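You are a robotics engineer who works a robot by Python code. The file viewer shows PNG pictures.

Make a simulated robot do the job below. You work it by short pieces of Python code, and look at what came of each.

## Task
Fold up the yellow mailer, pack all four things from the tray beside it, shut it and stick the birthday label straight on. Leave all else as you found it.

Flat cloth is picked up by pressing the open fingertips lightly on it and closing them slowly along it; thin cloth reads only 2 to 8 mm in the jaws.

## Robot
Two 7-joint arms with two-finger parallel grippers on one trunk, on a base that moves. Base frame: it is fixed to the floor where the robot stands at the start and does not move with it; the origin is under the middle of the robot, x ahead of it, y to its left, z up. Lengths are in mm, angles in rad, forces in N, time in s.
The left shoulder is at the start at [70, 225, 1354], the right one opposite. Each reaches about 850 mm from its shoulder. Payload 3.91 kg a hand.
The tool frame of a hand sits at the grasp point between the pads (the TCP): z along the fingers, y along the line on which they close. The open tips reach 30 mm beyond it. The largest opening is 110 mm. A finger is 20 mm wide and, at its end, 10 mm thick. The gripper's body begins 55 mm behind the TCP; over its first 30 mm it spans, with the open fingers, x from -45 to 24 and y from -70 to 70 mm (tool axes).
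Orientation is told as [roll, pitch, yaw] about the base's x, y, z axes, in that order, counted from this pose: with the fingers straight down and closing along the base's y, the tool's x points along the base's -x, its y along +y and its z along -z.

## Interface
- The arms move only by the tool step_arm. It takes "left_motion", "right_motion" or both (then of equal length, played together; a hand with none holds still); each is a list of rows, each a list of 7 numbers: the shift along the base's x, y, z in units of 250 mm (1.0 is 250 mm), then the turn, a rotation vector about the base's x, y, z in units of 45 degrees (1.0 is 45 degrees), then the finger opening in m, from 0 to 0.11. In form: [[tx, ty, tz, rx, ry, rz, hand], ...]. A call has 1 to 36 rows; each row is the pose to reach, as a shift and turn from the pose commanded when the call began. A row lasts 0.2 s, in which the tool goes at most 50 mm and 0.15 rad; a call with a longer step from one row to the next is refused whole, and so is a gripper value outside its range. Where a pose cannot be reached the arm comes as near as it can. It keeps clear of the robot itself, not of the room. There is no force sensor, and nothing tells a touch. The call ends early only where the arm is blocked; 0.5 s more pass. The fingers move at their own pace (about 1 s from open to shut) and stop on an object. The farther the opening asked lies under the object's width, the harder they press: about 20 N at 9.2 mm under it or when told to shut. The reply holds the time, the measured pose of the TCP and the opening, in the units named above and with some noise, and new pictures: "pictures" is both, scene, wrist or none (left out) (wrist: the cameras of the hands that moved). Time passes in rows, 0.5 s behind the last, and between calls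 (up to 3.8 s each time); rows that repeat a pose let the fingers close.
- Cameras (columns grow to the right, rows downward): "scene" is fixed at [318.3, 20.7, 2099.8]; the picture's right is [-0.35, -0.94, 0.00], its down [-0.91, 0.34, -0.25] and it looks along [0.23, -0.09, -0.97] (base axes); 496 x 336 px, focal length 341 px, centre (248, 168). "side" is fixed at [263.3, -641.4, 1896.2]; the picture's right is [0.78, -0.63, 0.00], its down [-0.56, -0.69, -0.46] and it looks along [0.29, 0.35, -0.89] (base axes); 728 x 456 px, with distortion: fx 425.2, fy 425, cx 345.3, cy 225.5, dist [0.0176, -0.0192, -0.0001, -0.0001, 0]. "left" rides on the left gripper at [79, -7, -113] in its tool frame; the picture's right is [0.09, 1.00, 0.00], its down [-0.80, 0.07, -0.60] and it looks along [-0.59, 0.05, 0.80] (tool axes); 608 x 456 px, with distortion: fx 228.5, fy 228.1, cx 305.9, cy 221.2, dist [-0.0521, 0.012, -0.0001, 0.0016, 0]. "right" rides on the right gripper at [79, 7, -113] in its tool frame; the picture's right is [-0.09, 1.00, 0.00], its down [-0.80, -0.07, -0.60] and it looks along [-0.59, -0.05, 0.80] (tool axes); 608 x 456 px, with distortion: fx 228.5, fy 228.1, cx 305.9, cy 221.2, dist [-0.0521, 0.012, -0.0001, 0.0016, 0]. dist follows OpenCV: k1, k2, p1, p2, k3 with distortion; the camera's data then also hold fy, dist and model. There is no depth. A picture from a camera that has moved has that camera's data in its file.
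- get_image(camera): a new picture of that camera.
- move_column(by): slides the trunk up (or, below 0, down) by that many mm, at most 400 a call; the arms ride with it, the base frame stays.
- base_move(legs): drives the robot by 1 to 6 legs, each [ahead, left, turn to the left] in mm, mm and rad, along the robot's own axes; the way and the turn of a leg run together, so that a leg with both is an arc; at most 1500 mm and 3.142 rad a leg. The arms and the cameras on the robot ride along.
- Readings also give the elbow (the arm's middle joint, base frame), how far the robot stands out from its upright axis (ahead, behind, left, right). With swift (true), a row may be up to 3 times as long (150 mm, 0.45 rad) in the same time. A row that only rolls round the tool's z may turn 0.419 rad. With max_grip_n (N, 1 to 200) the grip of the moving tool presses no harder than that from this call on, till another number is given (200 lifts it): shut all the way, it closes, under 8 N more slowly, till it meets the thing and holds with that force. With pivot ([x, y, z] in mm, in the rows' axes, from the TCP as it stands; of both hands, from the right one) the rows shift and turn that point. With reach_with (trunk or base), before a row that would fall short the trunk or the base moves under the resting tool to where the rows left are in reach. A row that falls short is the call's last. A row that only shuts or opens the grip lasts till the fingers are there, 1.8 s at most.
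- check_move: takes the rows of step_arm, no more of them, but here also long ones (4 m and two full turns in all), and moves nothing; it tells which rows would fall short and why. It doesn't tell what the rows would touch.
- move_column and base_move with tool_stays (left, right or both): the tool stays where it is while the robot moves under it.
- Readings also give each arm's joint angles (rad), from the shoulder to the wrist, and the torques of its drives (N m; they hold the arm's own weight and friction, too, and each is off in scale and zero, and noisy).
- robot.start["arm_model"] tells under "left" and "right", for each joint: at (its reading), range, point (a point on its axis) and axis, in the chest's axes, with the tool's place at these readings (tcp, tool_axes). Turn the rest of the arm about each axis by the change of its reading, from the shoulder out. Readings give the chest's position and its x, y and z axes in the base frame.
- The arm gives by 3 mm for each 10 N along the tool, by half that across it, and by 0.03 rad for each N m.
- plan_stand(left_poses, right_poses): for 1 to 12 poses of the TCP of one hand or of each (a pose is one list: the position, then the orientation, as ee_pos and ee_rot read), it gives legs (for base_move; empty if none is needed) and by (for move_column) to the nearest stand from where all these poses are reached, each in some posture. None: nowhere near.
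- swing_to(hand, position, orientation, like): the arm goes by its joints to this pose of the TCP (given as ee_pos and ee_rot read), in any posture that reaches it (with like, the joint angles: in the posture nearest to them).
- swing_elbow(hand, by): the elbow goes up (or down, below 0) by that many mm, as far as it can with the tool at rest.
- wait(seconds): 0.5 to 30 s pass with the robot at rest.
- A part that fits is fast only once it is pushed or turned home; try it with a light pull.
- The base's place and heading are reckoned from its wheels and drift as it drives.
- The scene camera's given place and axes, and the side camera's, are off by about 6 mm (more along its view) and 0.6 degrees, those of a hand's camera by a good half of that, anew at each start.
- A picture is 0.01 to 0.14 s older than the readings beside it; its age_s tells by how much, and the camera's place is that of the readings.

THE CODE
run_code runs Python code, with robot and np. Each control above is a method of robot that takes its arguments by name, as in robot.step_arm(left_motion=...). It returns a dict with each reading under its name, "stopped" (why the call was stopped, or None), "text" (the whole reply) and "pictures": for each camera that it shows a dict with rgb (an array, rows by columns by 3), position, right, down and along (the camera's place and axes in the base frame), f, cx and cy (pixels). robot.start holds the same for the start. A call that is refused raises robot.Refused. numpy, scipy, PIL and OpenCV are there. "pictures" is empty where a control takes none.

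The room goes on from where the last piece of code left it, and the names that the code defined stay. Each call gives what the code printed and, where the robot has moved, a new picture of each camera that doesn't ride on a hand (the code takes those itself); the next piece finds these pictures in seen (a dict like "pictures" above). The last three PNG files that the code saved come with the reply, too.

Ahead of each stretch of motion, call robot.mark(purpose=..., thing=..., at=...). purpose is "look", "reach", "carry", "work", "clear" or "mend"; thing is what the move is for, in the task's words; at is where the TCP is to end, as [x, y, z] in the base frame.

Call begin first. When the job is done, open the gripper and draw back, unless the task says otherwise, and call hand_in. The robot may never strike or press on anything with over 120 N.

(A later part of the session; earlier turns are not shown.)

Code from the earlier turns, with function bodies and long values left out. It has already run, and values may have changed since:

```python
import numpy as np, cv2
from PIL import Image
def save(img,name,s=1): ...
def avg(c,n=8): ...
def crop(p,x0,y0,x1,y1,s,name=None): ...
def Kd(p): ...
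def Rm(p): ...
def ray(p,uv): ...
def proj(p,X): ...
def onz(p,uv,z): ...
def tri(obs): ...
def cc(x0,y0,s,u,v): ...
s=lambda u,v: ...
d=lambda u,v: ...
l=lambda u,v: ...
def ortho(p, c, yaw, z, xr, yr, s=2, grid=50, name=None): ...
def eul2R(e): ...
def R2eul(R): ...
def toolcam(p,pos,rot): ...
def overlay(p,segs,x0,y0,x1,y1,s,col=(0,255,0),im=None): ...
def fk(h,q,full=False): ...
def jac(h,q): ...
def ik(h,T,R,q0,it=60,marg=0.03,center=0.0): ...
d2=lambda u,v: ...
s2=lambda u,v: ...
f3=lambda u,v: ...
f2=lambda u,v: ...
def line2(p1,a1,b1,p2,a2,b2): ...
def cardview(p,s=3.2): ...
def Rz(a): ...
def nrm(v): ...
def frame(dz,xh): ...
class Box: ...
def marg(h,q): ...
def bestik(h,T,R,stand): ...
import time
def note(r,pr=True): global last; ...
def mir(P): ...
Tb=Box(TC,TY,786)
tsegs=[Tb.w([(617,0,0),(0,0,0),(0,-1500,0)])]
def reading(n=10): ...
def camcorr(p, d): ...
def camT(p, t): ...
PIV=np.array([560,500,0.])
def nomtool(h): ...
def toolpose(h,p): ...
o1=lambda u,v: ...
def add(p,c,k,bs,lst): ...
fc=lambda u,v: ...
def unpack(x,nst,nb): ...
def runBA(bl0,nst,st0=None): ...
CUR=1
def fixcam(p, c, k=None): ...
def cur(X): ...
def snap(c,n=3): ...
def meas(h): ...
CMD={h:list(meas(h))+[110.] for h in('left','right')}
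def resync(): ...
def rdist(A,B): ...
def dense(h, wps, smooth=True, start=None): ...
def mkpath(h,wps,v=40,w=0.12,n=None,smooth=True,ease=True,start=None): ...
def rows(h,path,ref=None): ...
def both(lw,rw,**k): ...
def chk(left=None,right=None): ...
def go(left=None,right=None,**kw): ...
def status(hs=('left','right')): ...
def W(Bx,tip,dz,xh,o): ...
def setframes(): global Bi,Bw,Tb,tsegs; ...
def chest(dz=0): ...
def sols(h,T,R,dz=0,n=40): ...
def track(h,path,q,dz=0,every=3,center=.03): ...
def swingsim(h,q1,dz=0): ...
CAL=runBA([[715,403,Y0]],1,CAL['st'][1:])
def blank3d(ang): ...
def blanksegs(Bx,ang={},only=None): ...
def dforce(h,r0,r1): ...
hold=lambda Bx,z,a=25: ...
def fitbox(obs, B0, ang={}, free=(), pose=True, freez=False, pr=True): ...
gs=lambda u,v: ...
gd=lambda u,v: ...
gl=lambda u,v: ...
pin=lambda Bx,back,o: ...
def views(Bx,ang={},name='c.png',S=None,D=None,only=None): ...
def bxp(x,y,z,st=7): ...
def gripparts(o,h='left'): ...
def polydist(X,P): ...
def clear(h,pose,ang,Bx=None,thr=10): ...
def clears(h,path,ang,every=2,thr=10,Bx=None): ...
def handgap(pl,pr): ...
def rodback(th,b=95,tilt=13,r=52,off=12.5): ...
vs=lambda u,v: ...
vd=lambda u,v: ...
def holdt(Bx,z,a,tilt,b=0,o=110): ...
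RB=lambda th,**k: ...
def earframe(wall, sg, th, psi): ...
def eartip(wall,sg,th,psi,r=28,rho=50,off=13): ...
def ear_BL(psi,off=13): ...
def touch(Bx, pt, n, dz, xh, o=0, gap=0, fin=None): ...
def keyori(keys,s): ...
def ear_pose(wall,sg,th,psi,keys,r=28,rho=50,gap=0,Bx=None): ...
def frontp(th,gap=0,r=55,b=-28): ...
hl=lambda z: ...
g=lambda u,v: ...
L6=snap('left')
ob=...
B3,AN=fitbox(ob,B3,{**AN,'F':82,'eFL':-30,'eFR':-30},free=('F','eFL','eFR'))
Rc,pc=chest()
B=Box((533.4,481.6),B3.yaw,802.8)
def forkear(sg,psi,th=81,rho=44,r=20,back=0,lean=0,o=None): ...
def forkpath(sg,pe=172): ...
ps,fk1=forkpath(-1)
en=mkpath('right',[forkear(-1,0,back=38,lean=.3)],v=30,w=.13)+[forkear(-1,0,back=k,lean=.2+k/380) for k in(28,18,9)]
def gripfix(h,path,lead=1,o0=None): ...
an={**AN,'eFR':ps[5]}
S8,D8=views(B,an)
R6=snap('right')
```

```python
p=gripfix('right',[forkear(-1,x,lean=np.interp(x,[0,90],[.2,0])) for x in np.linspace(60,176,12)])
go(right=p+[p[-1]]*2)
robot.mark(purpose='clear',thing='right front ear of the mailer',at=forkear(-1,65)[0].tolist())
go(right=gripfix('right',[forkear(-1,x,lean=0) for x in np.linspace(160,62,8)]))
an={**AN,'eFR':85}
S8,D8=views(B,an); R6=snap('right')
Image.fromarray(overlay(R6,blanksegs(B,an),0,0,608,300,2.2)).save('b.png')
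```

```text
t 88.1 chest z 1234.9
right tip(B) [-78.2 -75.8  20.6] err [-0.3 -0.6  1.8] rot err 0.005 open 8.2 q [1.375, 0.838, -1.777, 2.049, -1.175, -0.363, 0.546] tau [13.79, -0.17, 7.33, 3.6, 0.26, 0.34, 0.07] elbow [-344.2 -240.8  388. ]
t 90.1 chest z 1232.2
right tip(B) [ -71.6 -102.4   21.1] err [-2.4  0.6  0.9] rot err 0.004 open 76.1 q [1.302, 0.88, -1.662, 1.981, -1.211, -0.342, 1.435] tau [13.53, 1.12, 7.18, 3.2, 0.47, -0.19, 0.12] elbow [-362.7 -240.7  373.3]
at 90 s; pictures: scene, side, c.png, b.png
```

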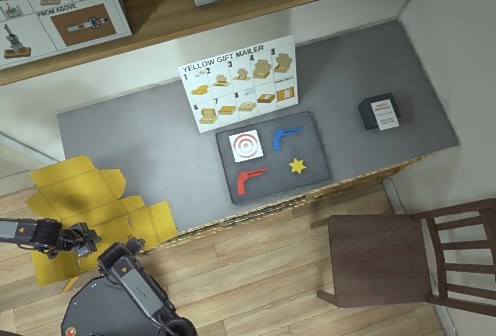

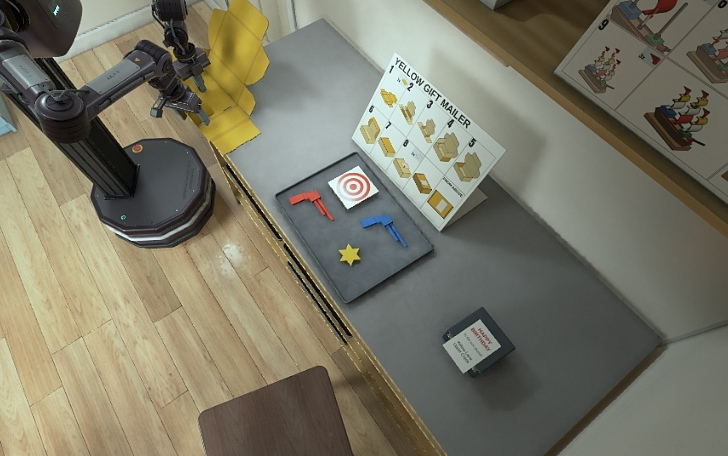

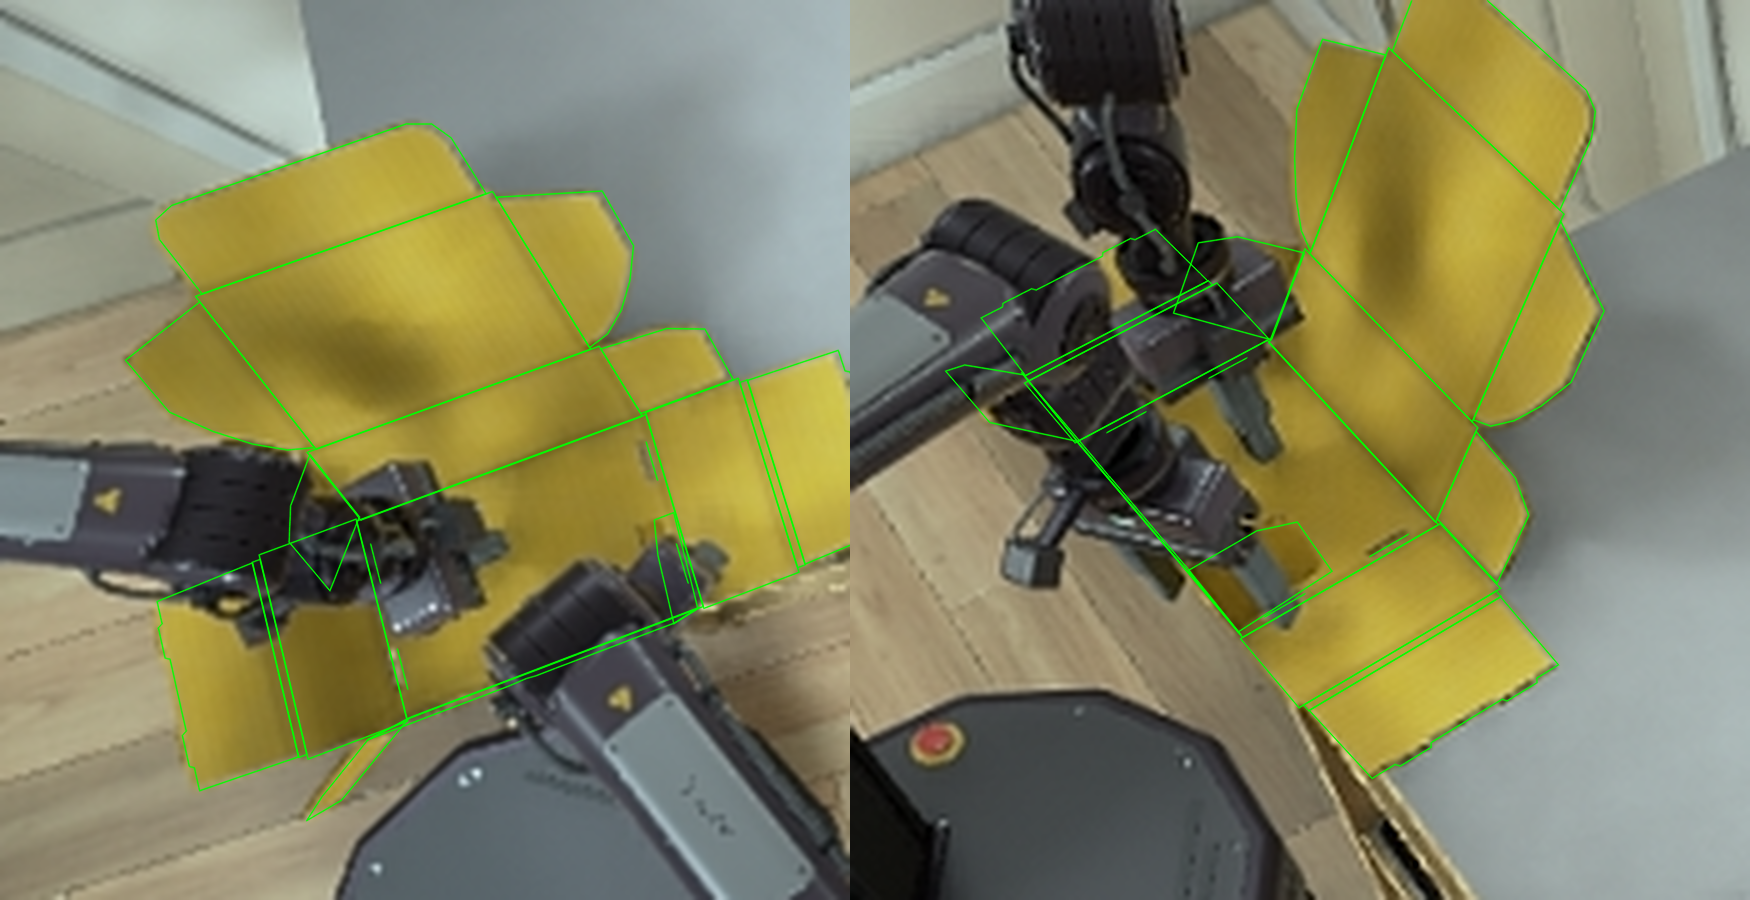

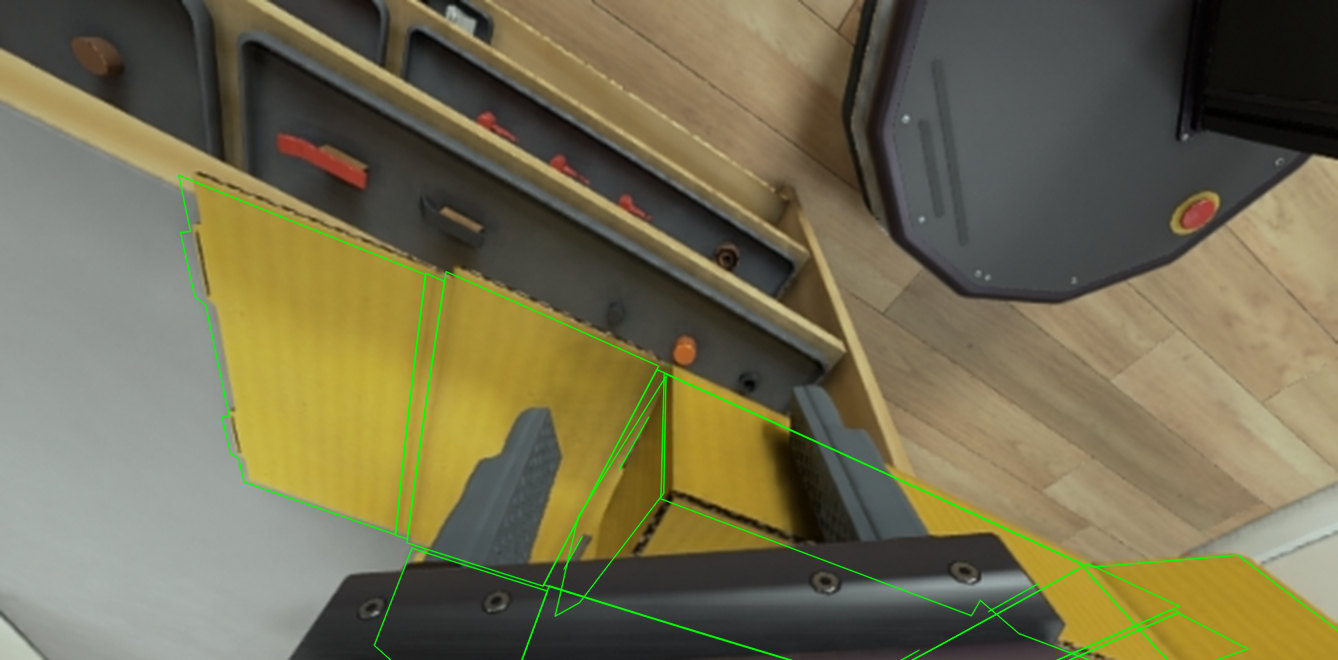

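```python
AN['eFR']=91
hr=lambda z:W(B,(10,-52,z),(0.05,.08,-1),(-.3,-1,0),0)
T,R,o=CMD['right']; tp=B.l(T+30*R[:,2]); Rb=B.R.T@R
rw=[W(B,tp+[-12,0,72],Rb[:,2],Rb[:,0],o),W(B,(-20,-70,100),(.08,.06,-1),(-.45,-1,0),25),hr(60),hr(10)]
def flip(p): return (p[0],p[1]@np.diag([-1,-1,1.]),p[2])
for fl in(lambda p:p,flip):
    s0=fl(forkear(1,0,back=42,lean=.3)); xh=(B.R.T@s0[1])[:,0]
    lw=[W(B,(12,35,95),(0,-.12,-1),(-.15,1,0),0),W(B,(-110,100,100),(.3,-.1,-1),xh+[0,.6,0],70),s0]
    a=mkpath('left',lw,v=35,w=.14); b=mkpath('right',rw,v=35,n=len(a)); 
    ps,fk2=forkpath(1,176); fk2=[fl(p) for p in fk2]; en=[fl(forkear(1,0,back=k,lean=.2+k/380)) for k in(31,20,10)]
    print(len(a),len(b),[round(handgap(p,q)) for p,q in zip(a[::2],b[::2])],[round(handgap(p,hr(1))) for p in fk2[::2]])
    clears('left',a,AN,every=1,thr=8);
    chk(left=a+en+fk2,right=b+[b[-1]]*(len(a)-len(b)+len(en)+len(fk2))); track('left',a+en+fk2,last['left_joint angles'],every=6)
clears('right',b,AN,every=1,thr=8)
```

```text
16 16 [64, 69, 69, 58, 82, 100, 120, 126] [87, 87, 86, 76, 67, 59, 53, 53, 51]
left 13 [-128.4  106.8   53.6] {'fin+:eFL': 0}
left 14 [-130.8  108.1   32. ] {'fin+:eFL': 3}
left hand would fall short: row 8, 9, 10, 11, 12, 13, 14, 15, 16, 17, 18, 19, 20, 21, 22, 23, 24, 25, 26, 27, 28, 29, 30 (row 8: joint 5, 7 at its end (1 is at the shoulder); short by 26.0 mm and 0.122 rad; another posture of the arm reaches the last pose; with reach_with the robot looks for a place from which the rows are in reach)
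left 0 [1.45, 0.3, -1.8, 1.72, -1.22, -0.2, 2.15] err 0.0 marg 0.25 elbow [149.8 303.5 389.5] w5 [ 33.1  52.4 319.2] w6 [ 19.3  50.2 245.5]
left 6 [1.59, 0.24, -1.73, 2.06, -1.43, -0.25, 2.97] err 0.5 marg 0.03 elbow [144.6 285.5 431.6] w5 [-60.6  91.4 388.8] w6 [-63.   95.2 314. ]
left 12 [0.38, 0.49, -1.49, 2.28, 0.2, -1.8, 1.61] err 46.3 marg 0.20 elbow [ 30.5 456.2 175.1] w5 [-134.9  227.9  221.3] w6 [-167.   164.   243.9]
left 18 [0.35, 0.44, -1.46, 2.11, 0.2, -1.8, 1.86] err 26.2 marg 0.20 elbow [ 16.7 447.3 165.9] w5 [-133.   204.7  185.6] w6 [-160.9  136.9  201.2]
left 24 [0.1, 0.31, -1.07, 2.12, -0.01, -1.89, 1.27] err 0.0 marg 0.11 elbow [-50.6 454.2 140.3] w5 [-106.5  183.   210.4] w6 [-122.7  113.6  233.7]
left 30 [0.06, 0.18, -0.94, 2.04, -0.01, -1.93, 0.6] err 0.0 marg 0.08 elbow [-79.7 431.  132.3] w5 [-93.9 157.1 212.3] w6 [-99.4  87.  238.2]
left 36 [0.07, 0.14, -0.97, 2.0, -0.05, -1.93, 0.11] err 0.0 marg 0.08 elbow [-83.2 418.8 131.5] w5 [-103.   145.   210.8] w6 [-112.4   75.1  236.1]
19 19 [63, 69, 61, 54, 55, 70, 83, 98, 109, 123] [87, 87, 73, 51, 32, 24, 21, 18, 27]
left hand would fall short: row 13, 14, 15, 16, 17, 18, 19, 20, 35, 36 (row 13: the arm would meet the robot's body; short by 8.0 mm and 0.105 rad; another posture of the arm reaches the last pose; with reach_with the robot looks for a place from which the rows are in reach)
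left 0 [1.45, 0.3, -1.8, 1.72, -1.22, -0.2, 2.15] err 0.0 marg 0.25 elbow [150.1 304.  389.6] w5 [ 33.   53.  319.4] w6 [ 19.2  50.8 245.8]
left 6 [1.72, 0.24, -1.85, 1.97, -1.3, -0.07, 2.14] err 0.0 marg 0.17 elbow [141.7 285.5 468.4] w5 [-34.6  74.5 390.7] w6 [-32.1  72.6 315.8]
left 12 [1.94, -0.19, -1.92, 2.18, -1.28, -0.06, 1.98] err 0.0 marg 0.19 elbow [ 51.2 195.7 528.7] w5 [-182.5  119.1  383.4] w6 [-163.2  117.2  310.9]
left 18 [1.68, -0.32, -2.13, 2.0, -1.28, -0.23, 1.36] err 22.9 marg 0.08 elbow [ 33.4 163.2 449.4] w5 [-196.4  102.9  290.7] w6 [-178.2  117.7  219.6]
left 24 [1.68, -0.21, -2.11, 2.02, -1.3, -0.26, 1.09] err 0.0 marg 0.16 elbow [ 61.5 183.2 451.1] w5 [-165.5   99.3  299. ] w6 [-148.8  115.6  227.8]
left 30 [1.66, -0.01, -2.07, 1.99, -1.22, -0.21, 0.31] err 0.0 marg 0.25 elbow [103.3 223.4 447.9] w5 [-107.3   86.7  311.4] w6 [-102.6   99.2  237.7]
left 36 [1.65, -0.04, -2.05, 1.92, -1.23, -0.17, -0.26] err 0.0 marg 0.24 elbow [ 97.1 216.  443.1] w5 [-108.9   68.2  311.5] w6 [-104.1   78.9  237.4]
left 39 [1.64, -0.07, -2.04, 1.9, -1.23, -0.17, -0.52] err 0.0 marg 0.23 elbow [ 91.1 209.4 441.1] w5 [-117.5   64.5  310.2] w6 [-112.4   75.1  236.1]
right 0 [ -73.8 -103.    41.2] {'fin+:F': 2}
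right 1 [ -77.4 -103.    62.1] {'fin+:F': 3}
right 2 [ -79.9 -103.    79.9] {'fin+:F': 8}
at 90 s; pictures: scene, side
```

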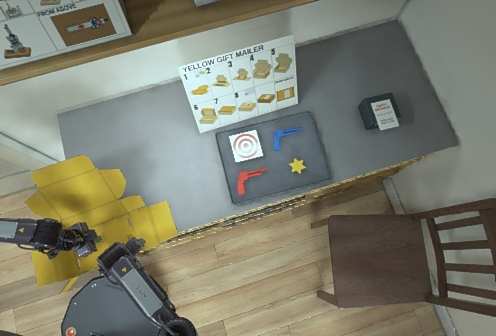

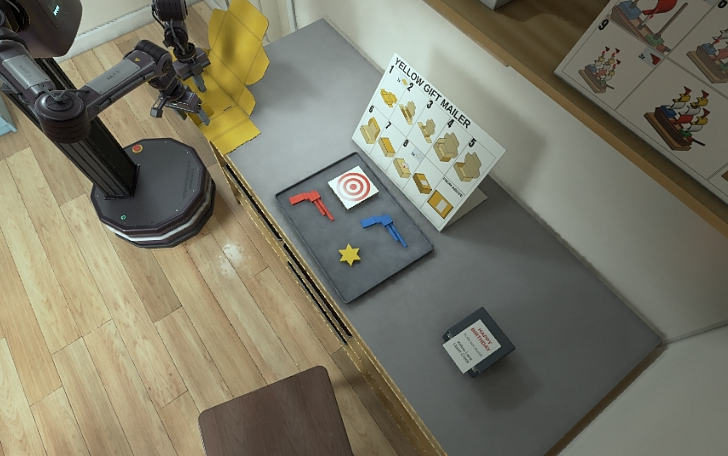

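```python
kBR=[(0,(-.22,.88,-.42),(-.8,0,.6)),(45,(-.08,.6,-.8),(-1,0,.1)),(90,(.05,.3,-.95),(-1,-.1,0)),(172,(.2,.15,-.95),(-1,-.3,0))]
def forkside(sg,phi,al=90,d=45,a=-8,back=0,tilt=None,o=None,Bx=None,xs=-1):
    # hand astride the roof of outer and inner wall
    A=np.radians(al); Ph=np.radians(phi); y=np.array([0,sg,0.]); z=np.array([0,0,1.])
    dirv=lambda t:np.cos(t)*y+np.sin(t)*z; nv=lambda t:-np.sin(t)*y+np.cos(t)*z
    top=np.array([a,112*sg,-1.1])+73.5*dirv(A); top2=top+6*dirv(A+Ph/2)
    Po=top-d*dirv(A)-1.1*nv(A); Pi=top2+d*dirv(A+Ph)-1.1*nv(A+Ph); m=nv(A+Ph/2)
    return W(Bx or B,(Po+Pi)/2-back*m,m,(xs,0,0),np.linalg.norm(Po-Pi) if o is None else o)
KP={'R ear0':('right',ear_pose('B',-1,48.7,0,kBR,r=45)),'R ear90':('right',ear_pose('B',-1,48.7,90,kBR)),'R ear170':('right',ear_pose('B',-1,48.7,170,kBR)),
'R press':('right',W(B,(0,-109,68),(0.1,0.1,-1),(0,-1,0),50)),'R fork20':('right',forkside(-1,30)),'R fork90':('right',forkside(-1,90)),'R fork180':('right',forkside(-1,180,d=65)),
'L fe0':('left',forkear(1,0,back=40,lean=.3)),'L fe170':('left',forkear(1,170)),'L rod':('left',W(B,*rodback(70),0)),'L lift0':('left',W(B,(-8,245,-55),(0,-1,0),(-1,0,0),90)),'L fork0':('left',forkside(1,0)),'L fork90':('left',forkside(1,90)),'L fork180':('left',forkside(1,180,d=65))}
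seeds=[np.array(x) for x in([.3,.9,-1.,1.7,0,-.5,0],[.3,.9,-1.,1.7,0,-.5,2],[.3,.9,-1.,1.7,0,.5,-2],[.2,.4,-.6,1.8,0,-1.5,1],[1,.8,-1.4,1.9,-1.1,-.4,1.4])]
def bm(h,p,stand):
    x,y,hd,z=stand; Rc=Rz(hd); Tc=Rc.T@(p[0]-np.array([x,y,z])); Rr=Rc.T@p[1]; best=-1
    for s_ in seeds:
        q,e1,e2=ik(h,Tc,Rr,s_,it=40,center=.3)
        if e1<1 and e2<.01 and q[1]>0.1: best=max(best,marg(h,q))
        if best>.3: break
    return best
t0=time.time(); print(list(KP))
for (sa,sb,hd) in [(-370,0,0),(-370,60,-5),(-400,0,0),(-370,-50,5)]:
  for z in (400,500):
    c=B.w((sa,sb,z)); stand=(c[0],c[1],B.yaw+np.radians(hd),c[2])
    print((sa,sb,hd,z),' '.join('%.2f'%bm(h,p,stand) for h,p in KP.values()))
print(time.time()-t0)
```

```text
['R ear0', 'R ear90', 'R ear170', 'R press', 'R fork20', 'R fork90', 'R fork180', 'L fe0', 'L fe170', 'L rod', 'L lift0', 'L fork0', 'L fork90', 'L fork180']
(-370, 0, 0, 400) 0.27 0.22 0.19 0.19 0.63 0.42 0.06 -1.00 0.20 0.55 0.48 0.66 0.41 0.04
(-370, 0, 0, 500) 0.56 0.31 0.26 0.25 0.63 0.52 0.12 0.29 0.40 0.18 -1.00 0.62 0.51 0.12
(-370, 60, -5, 400) 0.43 0.22 0.22 0.18 0.57 0.43 0.11 0.06 0.20 0.71 0.67 0.69 0.36 0.03
(-370, 60, -5, 500) 0.36 0.31 0.30 0.26 0.55 0.47 0.15 0.33 0.40 0.46 0.38 0.68 0.54 0.31
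(-400, 0, 0, 400) 0.33 0.22 0.20 0.20 0.61 0.44 0.11 0.03 0.20 0.47 0.43 0.62 0.44 0.11
(-400, 0, 0, 500) 0.39 0.30 0.27 0.25 0.60 0.48 0.13 0.31 0.43 -1.00 -1.00 0.60 0.48 0.12
(-370, -50, 5, 400) 0.30 0.22 0.17 0.20 0.53 0.35 0.04 -1.00 0.19 0.40 0.31 0.58 0.42 0.12
(-370, -50, 5, 500) 0.37 0.30 0.23 0.24 0.70 0.55 0.31 0.26 0.39 -1.00 -1.00 0.58 0.47 0.14
9.594772577285767
at 90 s; pictures: none, as the robot has not moved
```

```python
T,R,o=CMD['right']; rw=[(T+B.R@[-14,-3,32],R,o)]; T,R,o=CMD['left']; lw=[(T+[0,0,45],R,o)]
robot.mark(purpose='clear',thing='mailer',at=(rw[0][0]+[0,0,70]).tolist())
go(*both(lw,rw,v=18))
r=note(robot.move_column(by=70))
def legto(x,y,hd):
    x0,y0,h0=last['robot x, y, heading']; dth=hd-h0; dsp=Rz(-h0-dth/2)[:2,:2]@[x-x0,y-y0]/np.sinc(dth/2/np.pi)
    return [float(dsp[0]),float(dsp[1]),float(dth)]
c=B.w((-372,55,0)); leg=legto(c[0],c[1],B.yaw+np.radians(-5)); print(leg)
robot.mark(purpose='reach',thing='right back ear of the mailer',at=KP['R ear0'][1][0].tolist())
r=note(robot.base_move(legs=[leg])); resync(); status()
Lr=avg('left',3); Rr=avg('right',3); S8,D8=views(B,AN)
Image.fromarray(overlay(fixcam(Lr,'left'),blanksegs(B,AN)+tsegs,0,0,608,300,2.5)).save('a.png');Image.fromarray(overlay(fixcam(Rr,'right'),blanksegs(B,AN)+tsegs,0,0,608,300,2.5)).save('b.png')
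```

```text
t 91.7 chest z 1232.1
left tip(B) [17.7 19.4 41.2] err [-1.6 -2.2  1.6] rot err 0.005 open 0.0 q [1.489, 0.311, -1.792, 1.756, -1.236, -0.182, 2.18] tau [21.47, -0.13, 7.35, 0.77, 0.28, -0.22, -0.03] elbow [148.4 303.6 401.4]
right tip(B) [ -85.8 -103.3   54.3] err [-2.6  2.6  2. ] rot err 0.004 open 76.1 q [1.351, 0.944, -1.616, 2.086, -1.292, -0.297, 1.489] tau [13.24, 0.51, 7.05, 2.54, 0.31, -0.12, 0.07] elbow [-377.9 -244.1  388. ]
t 93.1 stopped None base [216.5, 759.6, -0.63] chest z 1302.7
[26.895887510177996, -232.27060724696597, 0.5460001912824051]
t 95.2 stopped None base [163.4, 542.2, -0.082] chest z 1303.5
t 95.2 chest z 1303.5
left tip(B) [ 48.9  20.4 112.1] err [0. 0. 0.] rot err 0.000 open 0.0 q [1.499, 0.311, -1.806, 1.758, -1.223, -0.175, 2.183] tau [22.23, -0.94, 7.46, 0.8, 0.16, -0.23, 0.01] elbow [ 14.3 331.6 472.1]
right tip(B) [  25.9 -138.9  124.6] err [0. 0. 0.] rot err 0.000 open 76.1 q [1.367, 0.944, -1.637, 2.087, -1.281, -0.295, 1.491] tau [12.89, 1.28, 6.92, 2.33, 0.37, -0.07, 0.04] elbow [-149.5 -412.7  461.9]
at 95 s; pictures: scene, side, c.png, a.png, b.png
```

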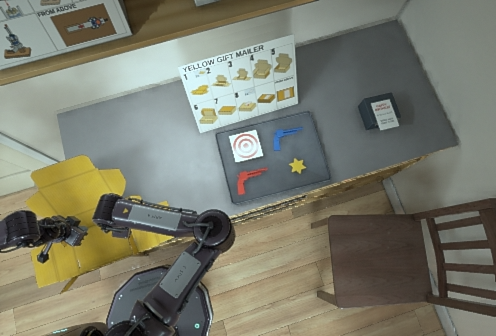

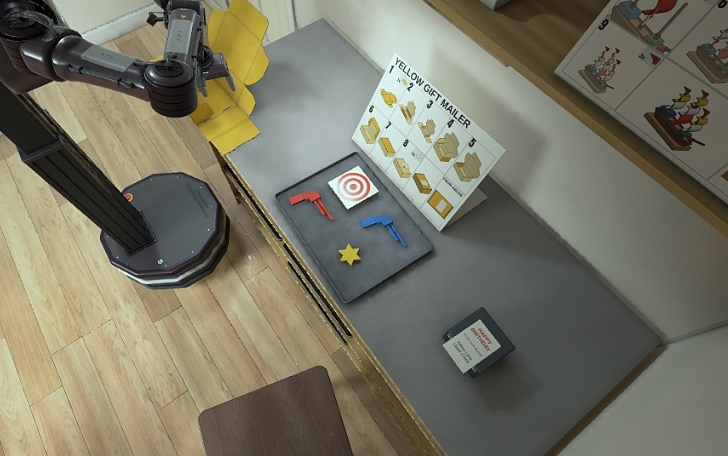

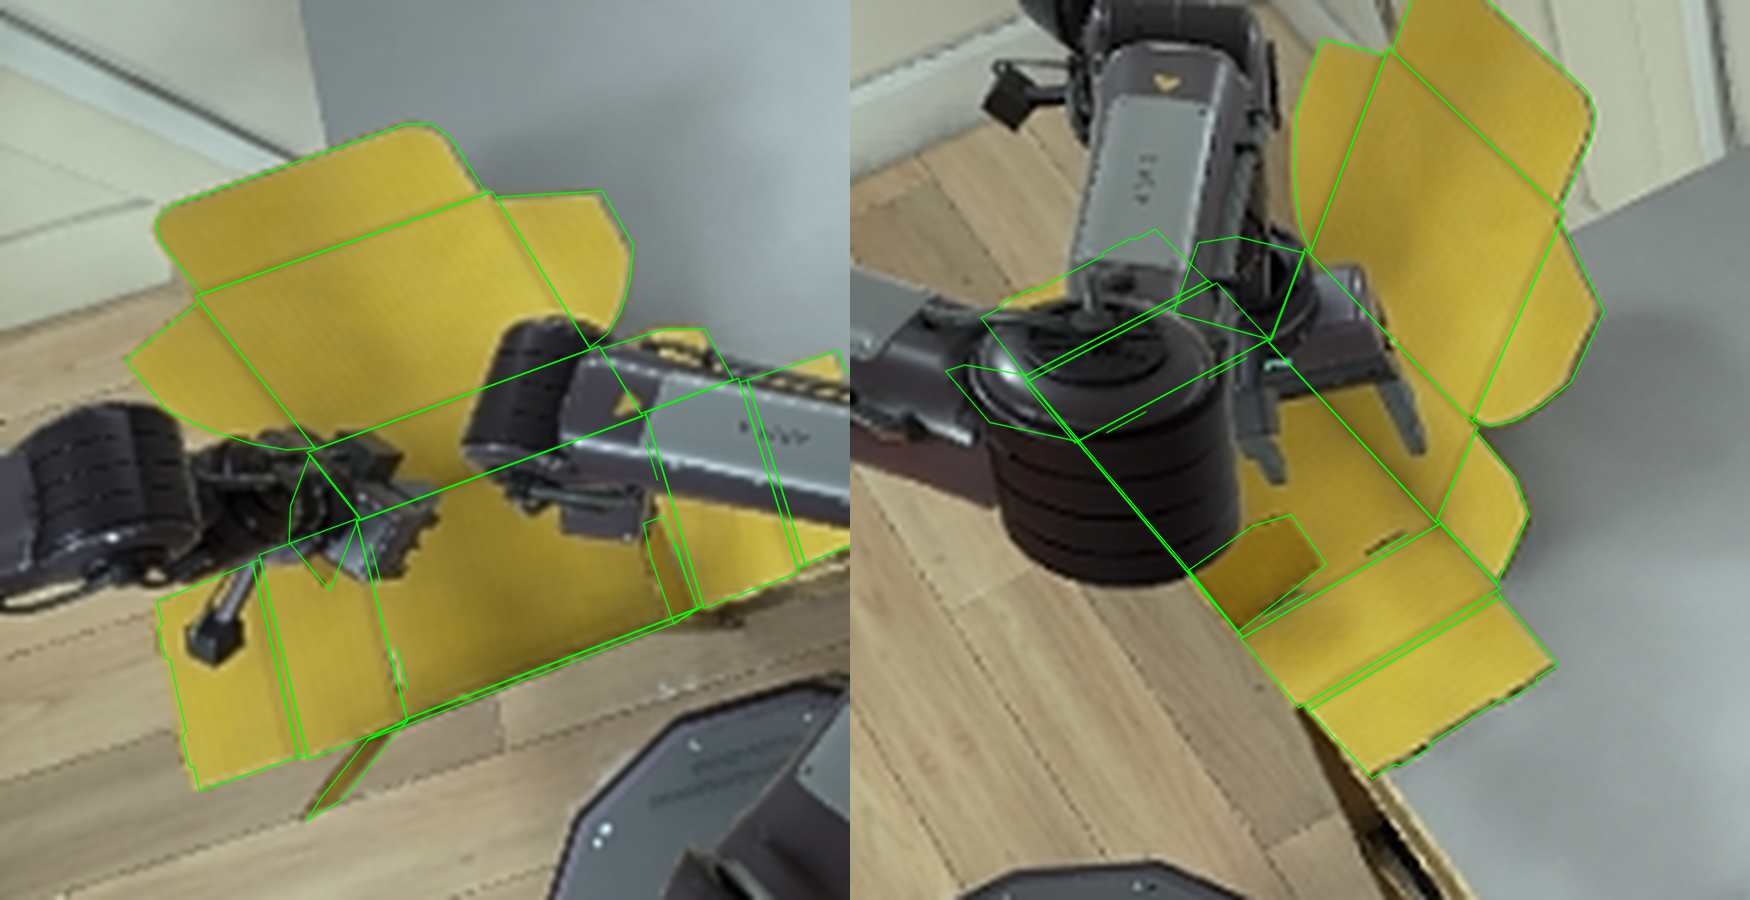

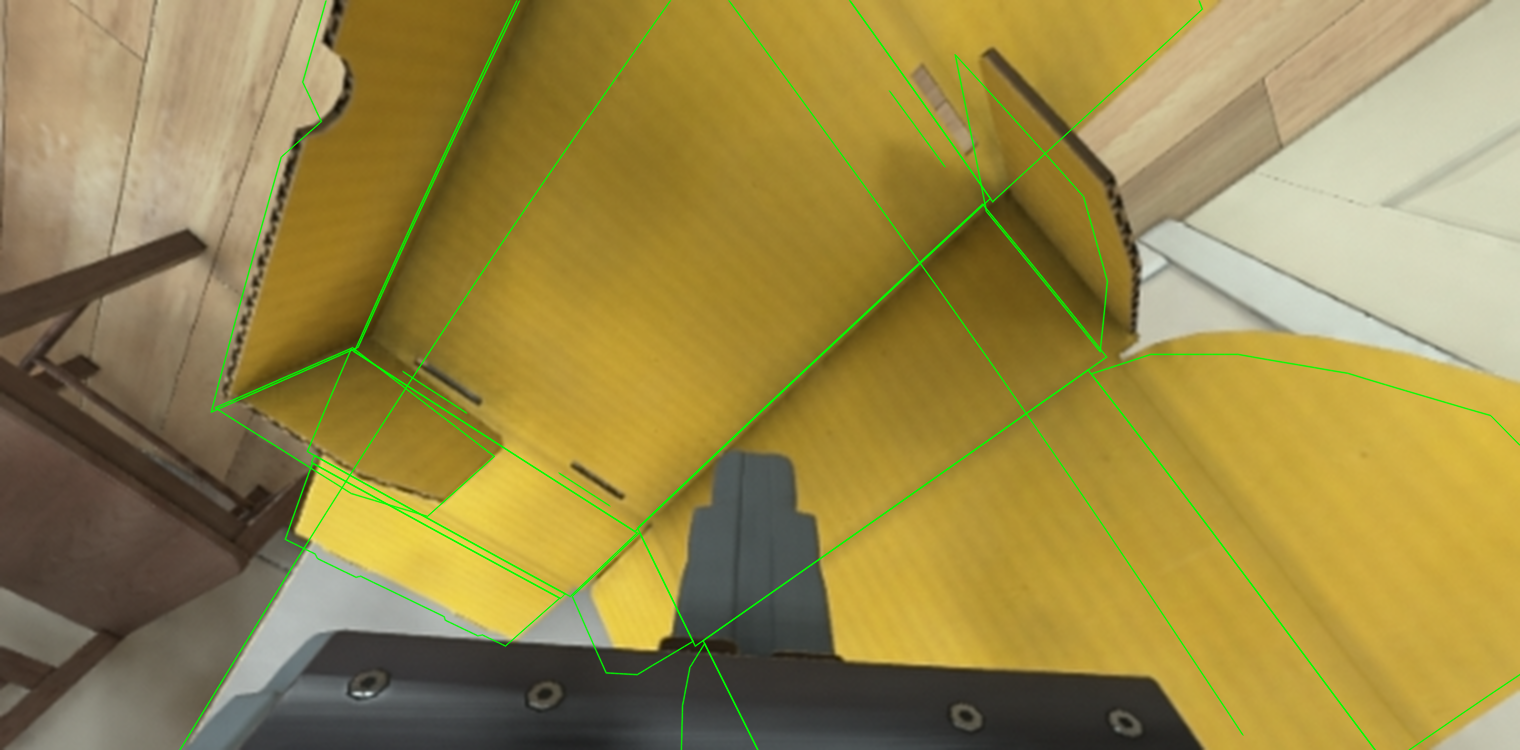

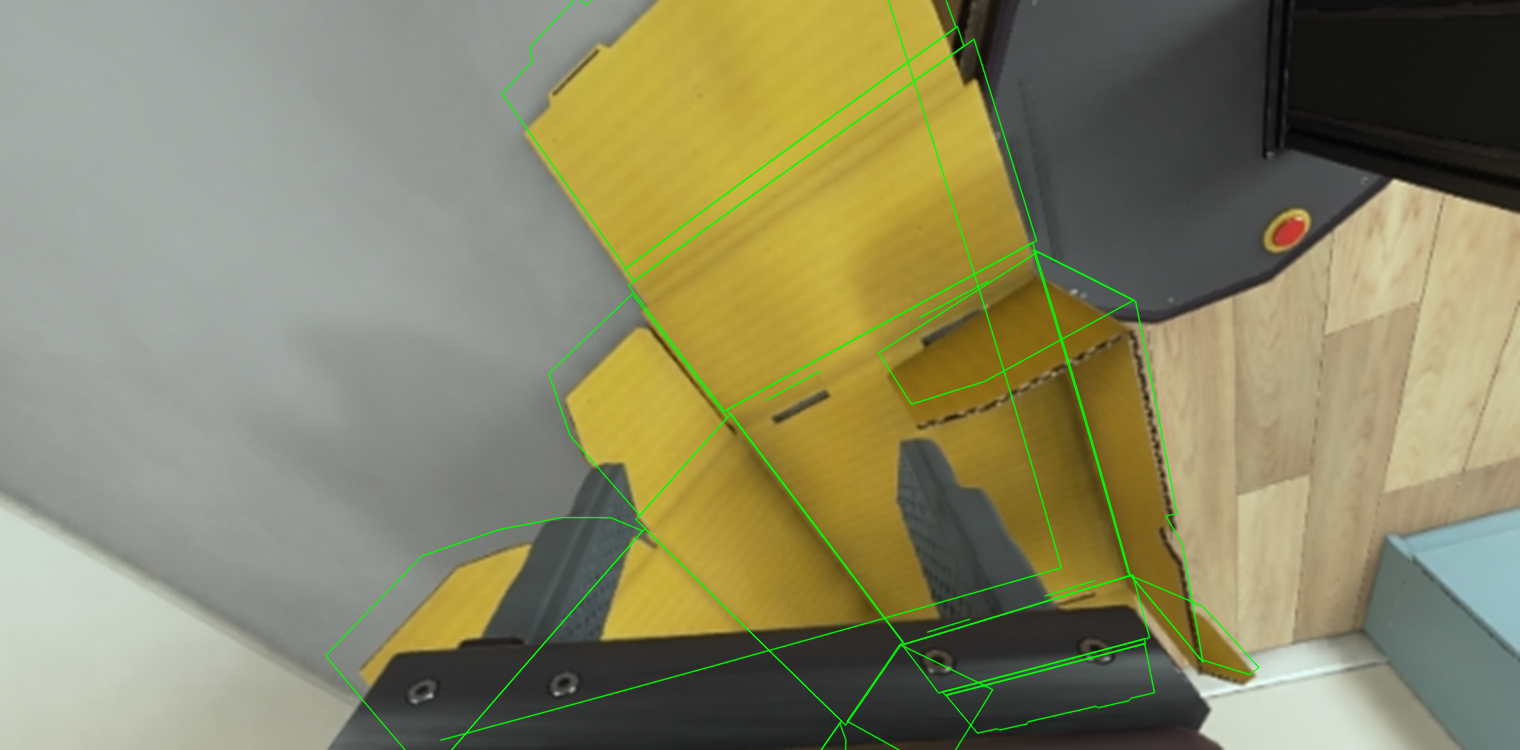

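```python
g=lambda u,v:cc(0,0,2.5,u,v); l_=fixcam(Lr,'left'); r_=fixcam(Rr,'right')
ob=[(l_,'base',(25,106.3),g(917,70)),(l_,'base',(56,106.3),g(970,151)),(l_,'base',(25.3,-106.3),g(572,464)),(l_,'base',(56.4,-106.3),g(623,497)),(l_,'base',(-55.7,-106.3),g(415,360)),(l_,'base',(-24.5,-106.3),g(480,403)),(l_,'iR',(-71,-263.3),g(296,532)),(l_,'F',(-139,0),g(351,85)),(l_,'F',(-148.5,-109),g(230,397)),(l_,'eFR',(-79,-182),g(503,440)),(l_,'eFR',(-131.5,-182),g(443,499)),(l_,'eBL',(79,182),g(982,57)),(l_,'eBL',(131.5,182),g(1106,182)),(l_,'B',(150,103),g(1122,356)),
(r_,'base',(25.3,-106.3),g(827,394)),(r_,'base',(56.4,-106.3),g(774,421)),(r_,'base',(-24.5,-106.3),g(924,344)),(r_,'iR',(71,-263.3),g(526,130)),(r_,'oR',(-77.5,-185.5),g(975,81)),(r_,'eBR',(131.5,-182),g(566,400)),(r_,'eFR',(-131.5,-182),g(918,428)),(r_,'F',(-148.5,-109),g(1129,338))]
Bn,AN=fitbox(ob,B,AN,free=('F','B','eFR','eBL','eBR'),freez=True)
fitbox([o for o in ob if o[0] is l_],Bn,AN,free=('F','B','eFR','eBL'),freez=True);fitbox([o for o in ob if o[0] is r_],Bn,AN,free=('F','eFR','eBR'),freez=True)
def newstand(Bold,Bnew):
    # Bold: a thing's pose in the former odometry frame, Bnew: the same thing in the new one
    global CUR,Tb,tsegs
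    t=CAL['st'][CUR]; c0=Rz(t[2])@(Bold.c*[1,1,0]-PIV)+PIV+[t[0],t[1],0]; dy=Bold.yaw+t[2]-Bnew.yaw
    tt=c0-PIV-Rz(dy)@(Bnew.c*[1,1,0]-PIV); CAL['st']=np.vstack([CAL['st'],[tt[0],tt[1],dy]]); CUR=len(CAL['st'])-1
    ty=np.arctan2(*(CAL['TB']-CAL['T'])[::-1])-CAL['st'][CUR][2]; Tb=Box(cur(CAL['T']),ty,CAL['z']-2.3)
    tsegs=[Tb.w([(611,0,0),(300,0,0),(0,0,0),(0,-200,0),(0,-600,0),(0,-1500,0)])]; print('stand',CAL['st'][CUR][:2],np.degrees(dy))
```

```text
c [536.3 492.7 802.8] yaw -0.05 in Tb [ 47.9 -73.7   2.5] 3.07 {'B': 49.6, 'eBL': 86.1, 'F': 81.1, 'eFL': -31.3, 'eFR': 91.6, 'eBR': 2.4} res [2.2 2.5 0.9 1.  1.  0.9 1.3 2.6 1.1 3.2 1.6 5.4 1.  1.2 1.2 0.9 1.  2.3 1.4 2.  1.1 0.6]
c [536.  491.4 801.7] yaw -0.03 in Tb [ 47.6 -75.    1.4] 3.09 {'B': 49.1, 'eBL': 84.9, 'F': 80.9, 'eFL': -31.3, 'eFR': 92.4, 'eBR': 2.4} res [0.7 0.7 0.5 0.4 0.8 0.6 1.3 3.7 1.2 3.  1.3 5.6 1.  1. ]
c [535.5 494.4 801.2] yaw 0.33 in Tb [ 47.  -72.    0.9] 3.46 {'B': 49.6, 'eBL': 86.1, 'F': 80.9, 'eFL': -31.3, 'eFR': 90.6, 'eBR': -2.8} res [0.7 0.3 0.5 1.  1.  0.6 1.  0.5]
at 95 s; pictures: none, as the robot has not moved
```

```python
Bn=Box((536.0,492.8),np.radians(0.1),802.8); newstand(B,Bn); B=Bn
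AN.update(B=49.2,eBL=84,F=81,eFR=91.5,eBR=-1)
hl=lambda z:W(B,(5,48,z),(0.05,-.15,-1),(-.5,1,0),0)
la=mkpath('left',[hl(60),hl(10)],v=32,w=.12)+[hl(4),hl(0),hl(-3.5)]
ps=np.linspace(0,176,22); sw=[ear_pose('B',-1,49,p,kBR,r=float(np.interp(p,[0,60],[44,30]))) for p in ps]
s0=ear_pose('B',-1,49,0,kBR,r=46,gap=6); tp=B.l(s0[0]+30*s0[1][:,2]); Rb=B.R.T@s0[1]; print(tp)
ent=mkpath('right',[W(B,(90,-225,85),(-.1,.7,-.7),(-1,0,.3),10),W(B,tp+[4,-52,8],Rb[:,2],Rb[:,0],0),s0],v=35,w=.13)
clears('right',ent,AN,every=1,thr=8); clears('right',sw,lambda i:{**AN,'eBR':ps[i]},every=2,thr=9); clears('left',la[:-3],AN,thr=9)
print([round(handgap(hl(1),p)) for p in sw[::3]],len(ent))
chk(left=la+[la[-1]]*(len(ent)+len(sw)-len(la)),right=ent+sw)
s0=forkear(1,0,back=50,lean=.3)
lw=[W(B,(-10,60,100),(0.05,-.15,-1),(-.6,1,0),0),W(B,(-135,100,100),(.3,-.1,-1),(-1,.4,0),70),s0]
a=mkpath('left',lw,v=35,w=.14,start=hl(5)); chk(left=la[:-3]+a+forkpath(1,176)[1],right=None)
```

```text
stand [-2.2 -0.3] 0.0757837141046293
[ 120.6 -159.    21.7]
right 18 [ 123.8 -190.9   24.4] {'rail:TABLE': 7}
right 19 [ 120.6 -159.    21.7] {'fin+:eBR': 6, 'fin-:eBR': 6, 'rail:TABLE': 4}
right 0 [ 114.8 -159.    24.1] {'fin+:eBR': 1, 'fin-:eBR': 1, 'rail:TABLE': 7}
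right 2 [ 102.  -161.1   30. ] {'fin+:eBR': 2, 'fin-:eBR': 6}
right 4 [  88.8 -159.4   36.3] {'fin+:eBR': 2, 'fin-:eBR': 9}
right 6 [  75.5 -152.7   42.7] {'fin+:eBR': 1}
right 8 [  65.  -141.2   48.8] {'fin+:eBR': 2}
right 10 [  59.1 -125.8   53.9] {'fin+:eBR': 2}
right 12 [  56.8 -112.4   55.9] {'fin+:eBR': 2}
right 14 [ 57.6 -97.7  55.2] {'fin+:eBR': 2}
right 16 [ 62.2 -83.   51.3] {'fin+:eBR': 2, 'fin-:eBR': 7}
right 18 [ 70.6 -70.3  43.9] {'fin+:eBR': 2, 'fin-:eBR': 4}
right 20 [ 81.4 -62.   34.5] {'fin+:eBR': 3, 'fin-:eBR': 2}
right 21 [ 85.9 -59.8  30.6] {'fin+:B': 7, 'fin+:eBR': 4, 'fin-:B': 4, 'fin-:eBR': 2}
left 4 [ 5. 48. 10.] {'fin+:base': 8, 'fin-:base': 8}
[201, 189, 164, 122, 86, 60, 38, 29] 20
every row is in reach
left hand would fall short: row 13, 14, 15, 16, 17, 18, 19 (row 13: joint 5, 7 at its end (1 is at the shoulder); short by 11.0 mm and 0.052 rad; another posture of the arm reaches the last pose; with reach_with the robot looks for a place from which the rows are in reach)
at 95 s; pictures: scene, side
```

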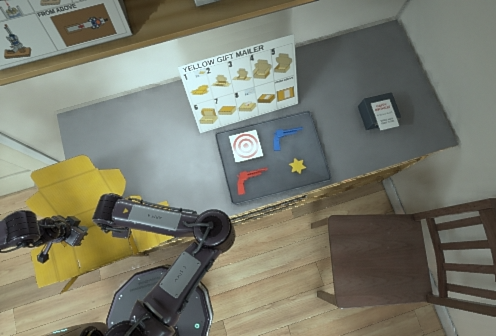

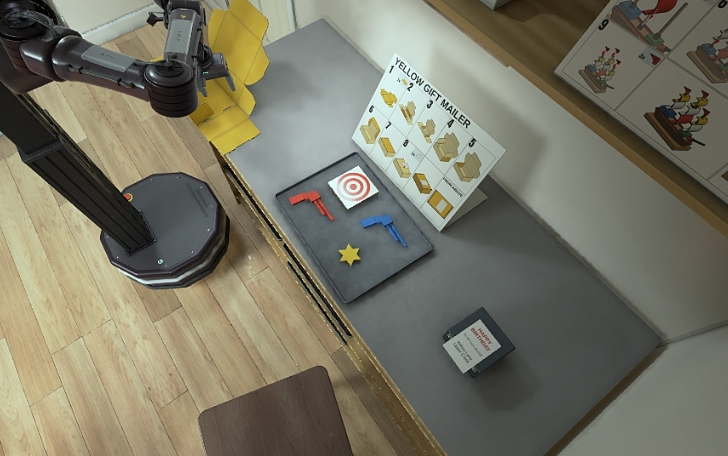

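```python
kBR=[(0,(-.2,.86,-.48),(-.5,0,.9)),(45,(-.08,.6,-.8),(-1,0,.3)),(90,(.05,.3,-.95),(-1,-.1,0)),(172,(.22,.2,-.95),(-1,-.3,0))]
ps=np.linspace(0,174,22); sw=[ear_pose('B',-1,49,p,kBR,r=float(np.interp(p,[0,60],[44,30]))) for p in ps]
s0=ear_pose('B',-1,49,0,kBR,r=46,gap=6); tp=B.l(s0[0]+30*s0[1][:,2]); Rb=B.R.T@s0[1]; print(tp)
ent=mkpath('right',[W(B,(90,-225,85),(-.1,.7,-.7),(-.9,0,.5),10),W(B,tp+[4,-52,8],Rb[:,2],Rb[:,0],0),s0],v=35,w=.13)
clears('right',ent,AN,every=1,thr=10); clears('right',sw[:6],lambda i:{**AN,'eBR':ps[i]},every=1,thr=11)
robot.mark(purpose='reach',thing='base of the mailer',at=hl(0)[0].tolist())
r=note(robot.swing_elbow(hand='left',by=-130)); status(['left'])
la=mkpath('left',[hl(60),hl(10)],v=32,w=.12)+[hl(4),hl(0),hl(-3.5)]
a=mkpath('left',lw,v=35,w=.14,start=hl(5)); chk(left=la[:-3]+a+forkpath(1,176)[1])
chk(left=la+[la[-1]]*(len(ent)+len(sw)-len(la)),right=ent+sw)
```

```text
[ 122.4 -159.    20.1]
right 21 [ 122.4 -159.    20.1] {'fin+:eBR': 8, 'fin-:eBR': 4}
right 0 [ 116.5 -159.    22.6] {'fin+:eBR': 3, 'fin-:eBR': 0}
right 1 [ 108.2 -160.4   27.2] {'fin+:eBR': 2, 'fin-:eBR': 1}
right 2 [ 100.8 -160.5   31.1] {'fin+:eBR': 2, 'fin-:eBR': 3}
right 3 [  94.9 -160.3   33.7] {'fin+:eBR': 2, 'fin-:eBR': 5}
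right 4 [  88.8 -159.2   36.4] {'fin+:eBR': 2, 'fin-:eBR': 7}
right 5 [  82.5 -156.9   39.4] {'fin+:eBR': 2, 'fin-:eBR': 9}
t 96.2 stopped None base [163.4, 541.8, -0.082] chest z 1301.8
t 96.2 chest z 1301.8
left tip(B) [ 46.4   7.2 110.9] err [ 0.2 -2.1 -1.2] rot err 0.002 open 0.0 q [1.241, 0.333, -1.499, 1.709, -1.457, -0.363, 2.084] tau [22.48, -1.83, 6.88, 2.1, 0.25, -0.27, 0.05] elbow [ -3.4 326.4 407.8]
left hand would fall short: row 13, 14, 15, 16, 17, 18, 19 (row 13: joint 5, 7 at its end (1 is at the shoulder); short by 11.0 mm and 0.052 rad; another posture of the arm reaches the last pose; with reach_with the robot looks for a place from which the rows are in reach)
every row is in reach
at 96 s; pictures: scene, side
```

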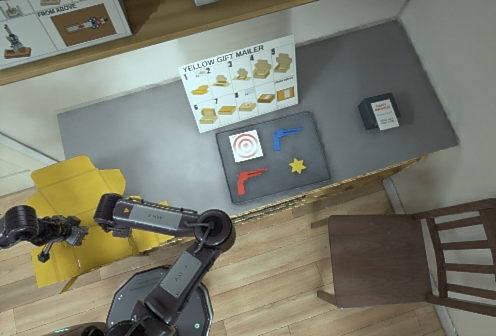

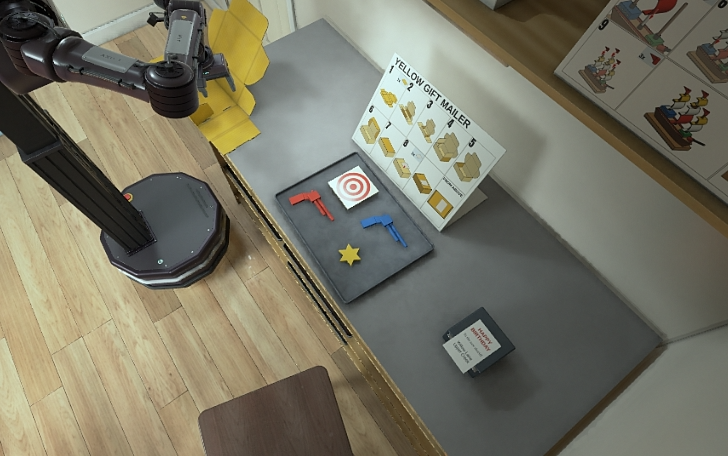

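```python
robot.mark(purpose='reach',thing='right back ear of the mailer',at=ent[-1][0].tolist())
go(la,ent)
R6=snap('right'); Image.fromarray(overlay(R6,blanksegs(B,AN),0,0,608,300,2.2)).save('a.png')
robot.mark(purpose='work',thing='right back ear of the mailer',at=sw[-1][0].tolist())
go(right=sw+[sw[-1]])
an={**AN,'eBR':170}
S8,D8=views(B,an); R6=snap('right')
Image.fromarray(overlay(R6,blanksegs(B,an),0,0,608,300,2.2)).save('b.png')
```

```text
t 101.5 chest z 1302.4
left tip(B) [ 4.2 46.5  3. ] err [-0.9 -1.6  6.5] rot err 0.005 open 0.0 q [1.157, 0.468, -1.798, 1.749, -1.045, -0.45, 1.719] tau [12.18, -0.16, 2.75, 1.5, 0.37, 0.01, -0.01] elbow [-23.6 365.  384.6]
right tip(B) [ 123.5 -161.    17.7] err [ 1.2 -1.9 -2.4] rot err 0.003 open 0.1 q [1.1, 0.321, -2.11, 0.353, -0.829, 1.477, 2.641] tau [19.68, 2.42, 2.02, -2.02, 0.2, 0.88, 0.14] elbow [ -75.4 -277.6  356.7]
t 106.8 chest z 1301.8
right tip(B) [ 84.6 -63.3  32.1] err [-0.2 -3.   0.6] rot err 0.003 open 0.1 q [1.227, 0.658, -1.768, 1.738, -0.888, -0.386, 2.149] tau [15.23, 0.97, 7.71, 3.07, 0.7, -0.06, 0.06] elbow [-103.7 -367.4  412.2]
at 107 s; pictures: scene, side, a.png, c.png, b.png
```

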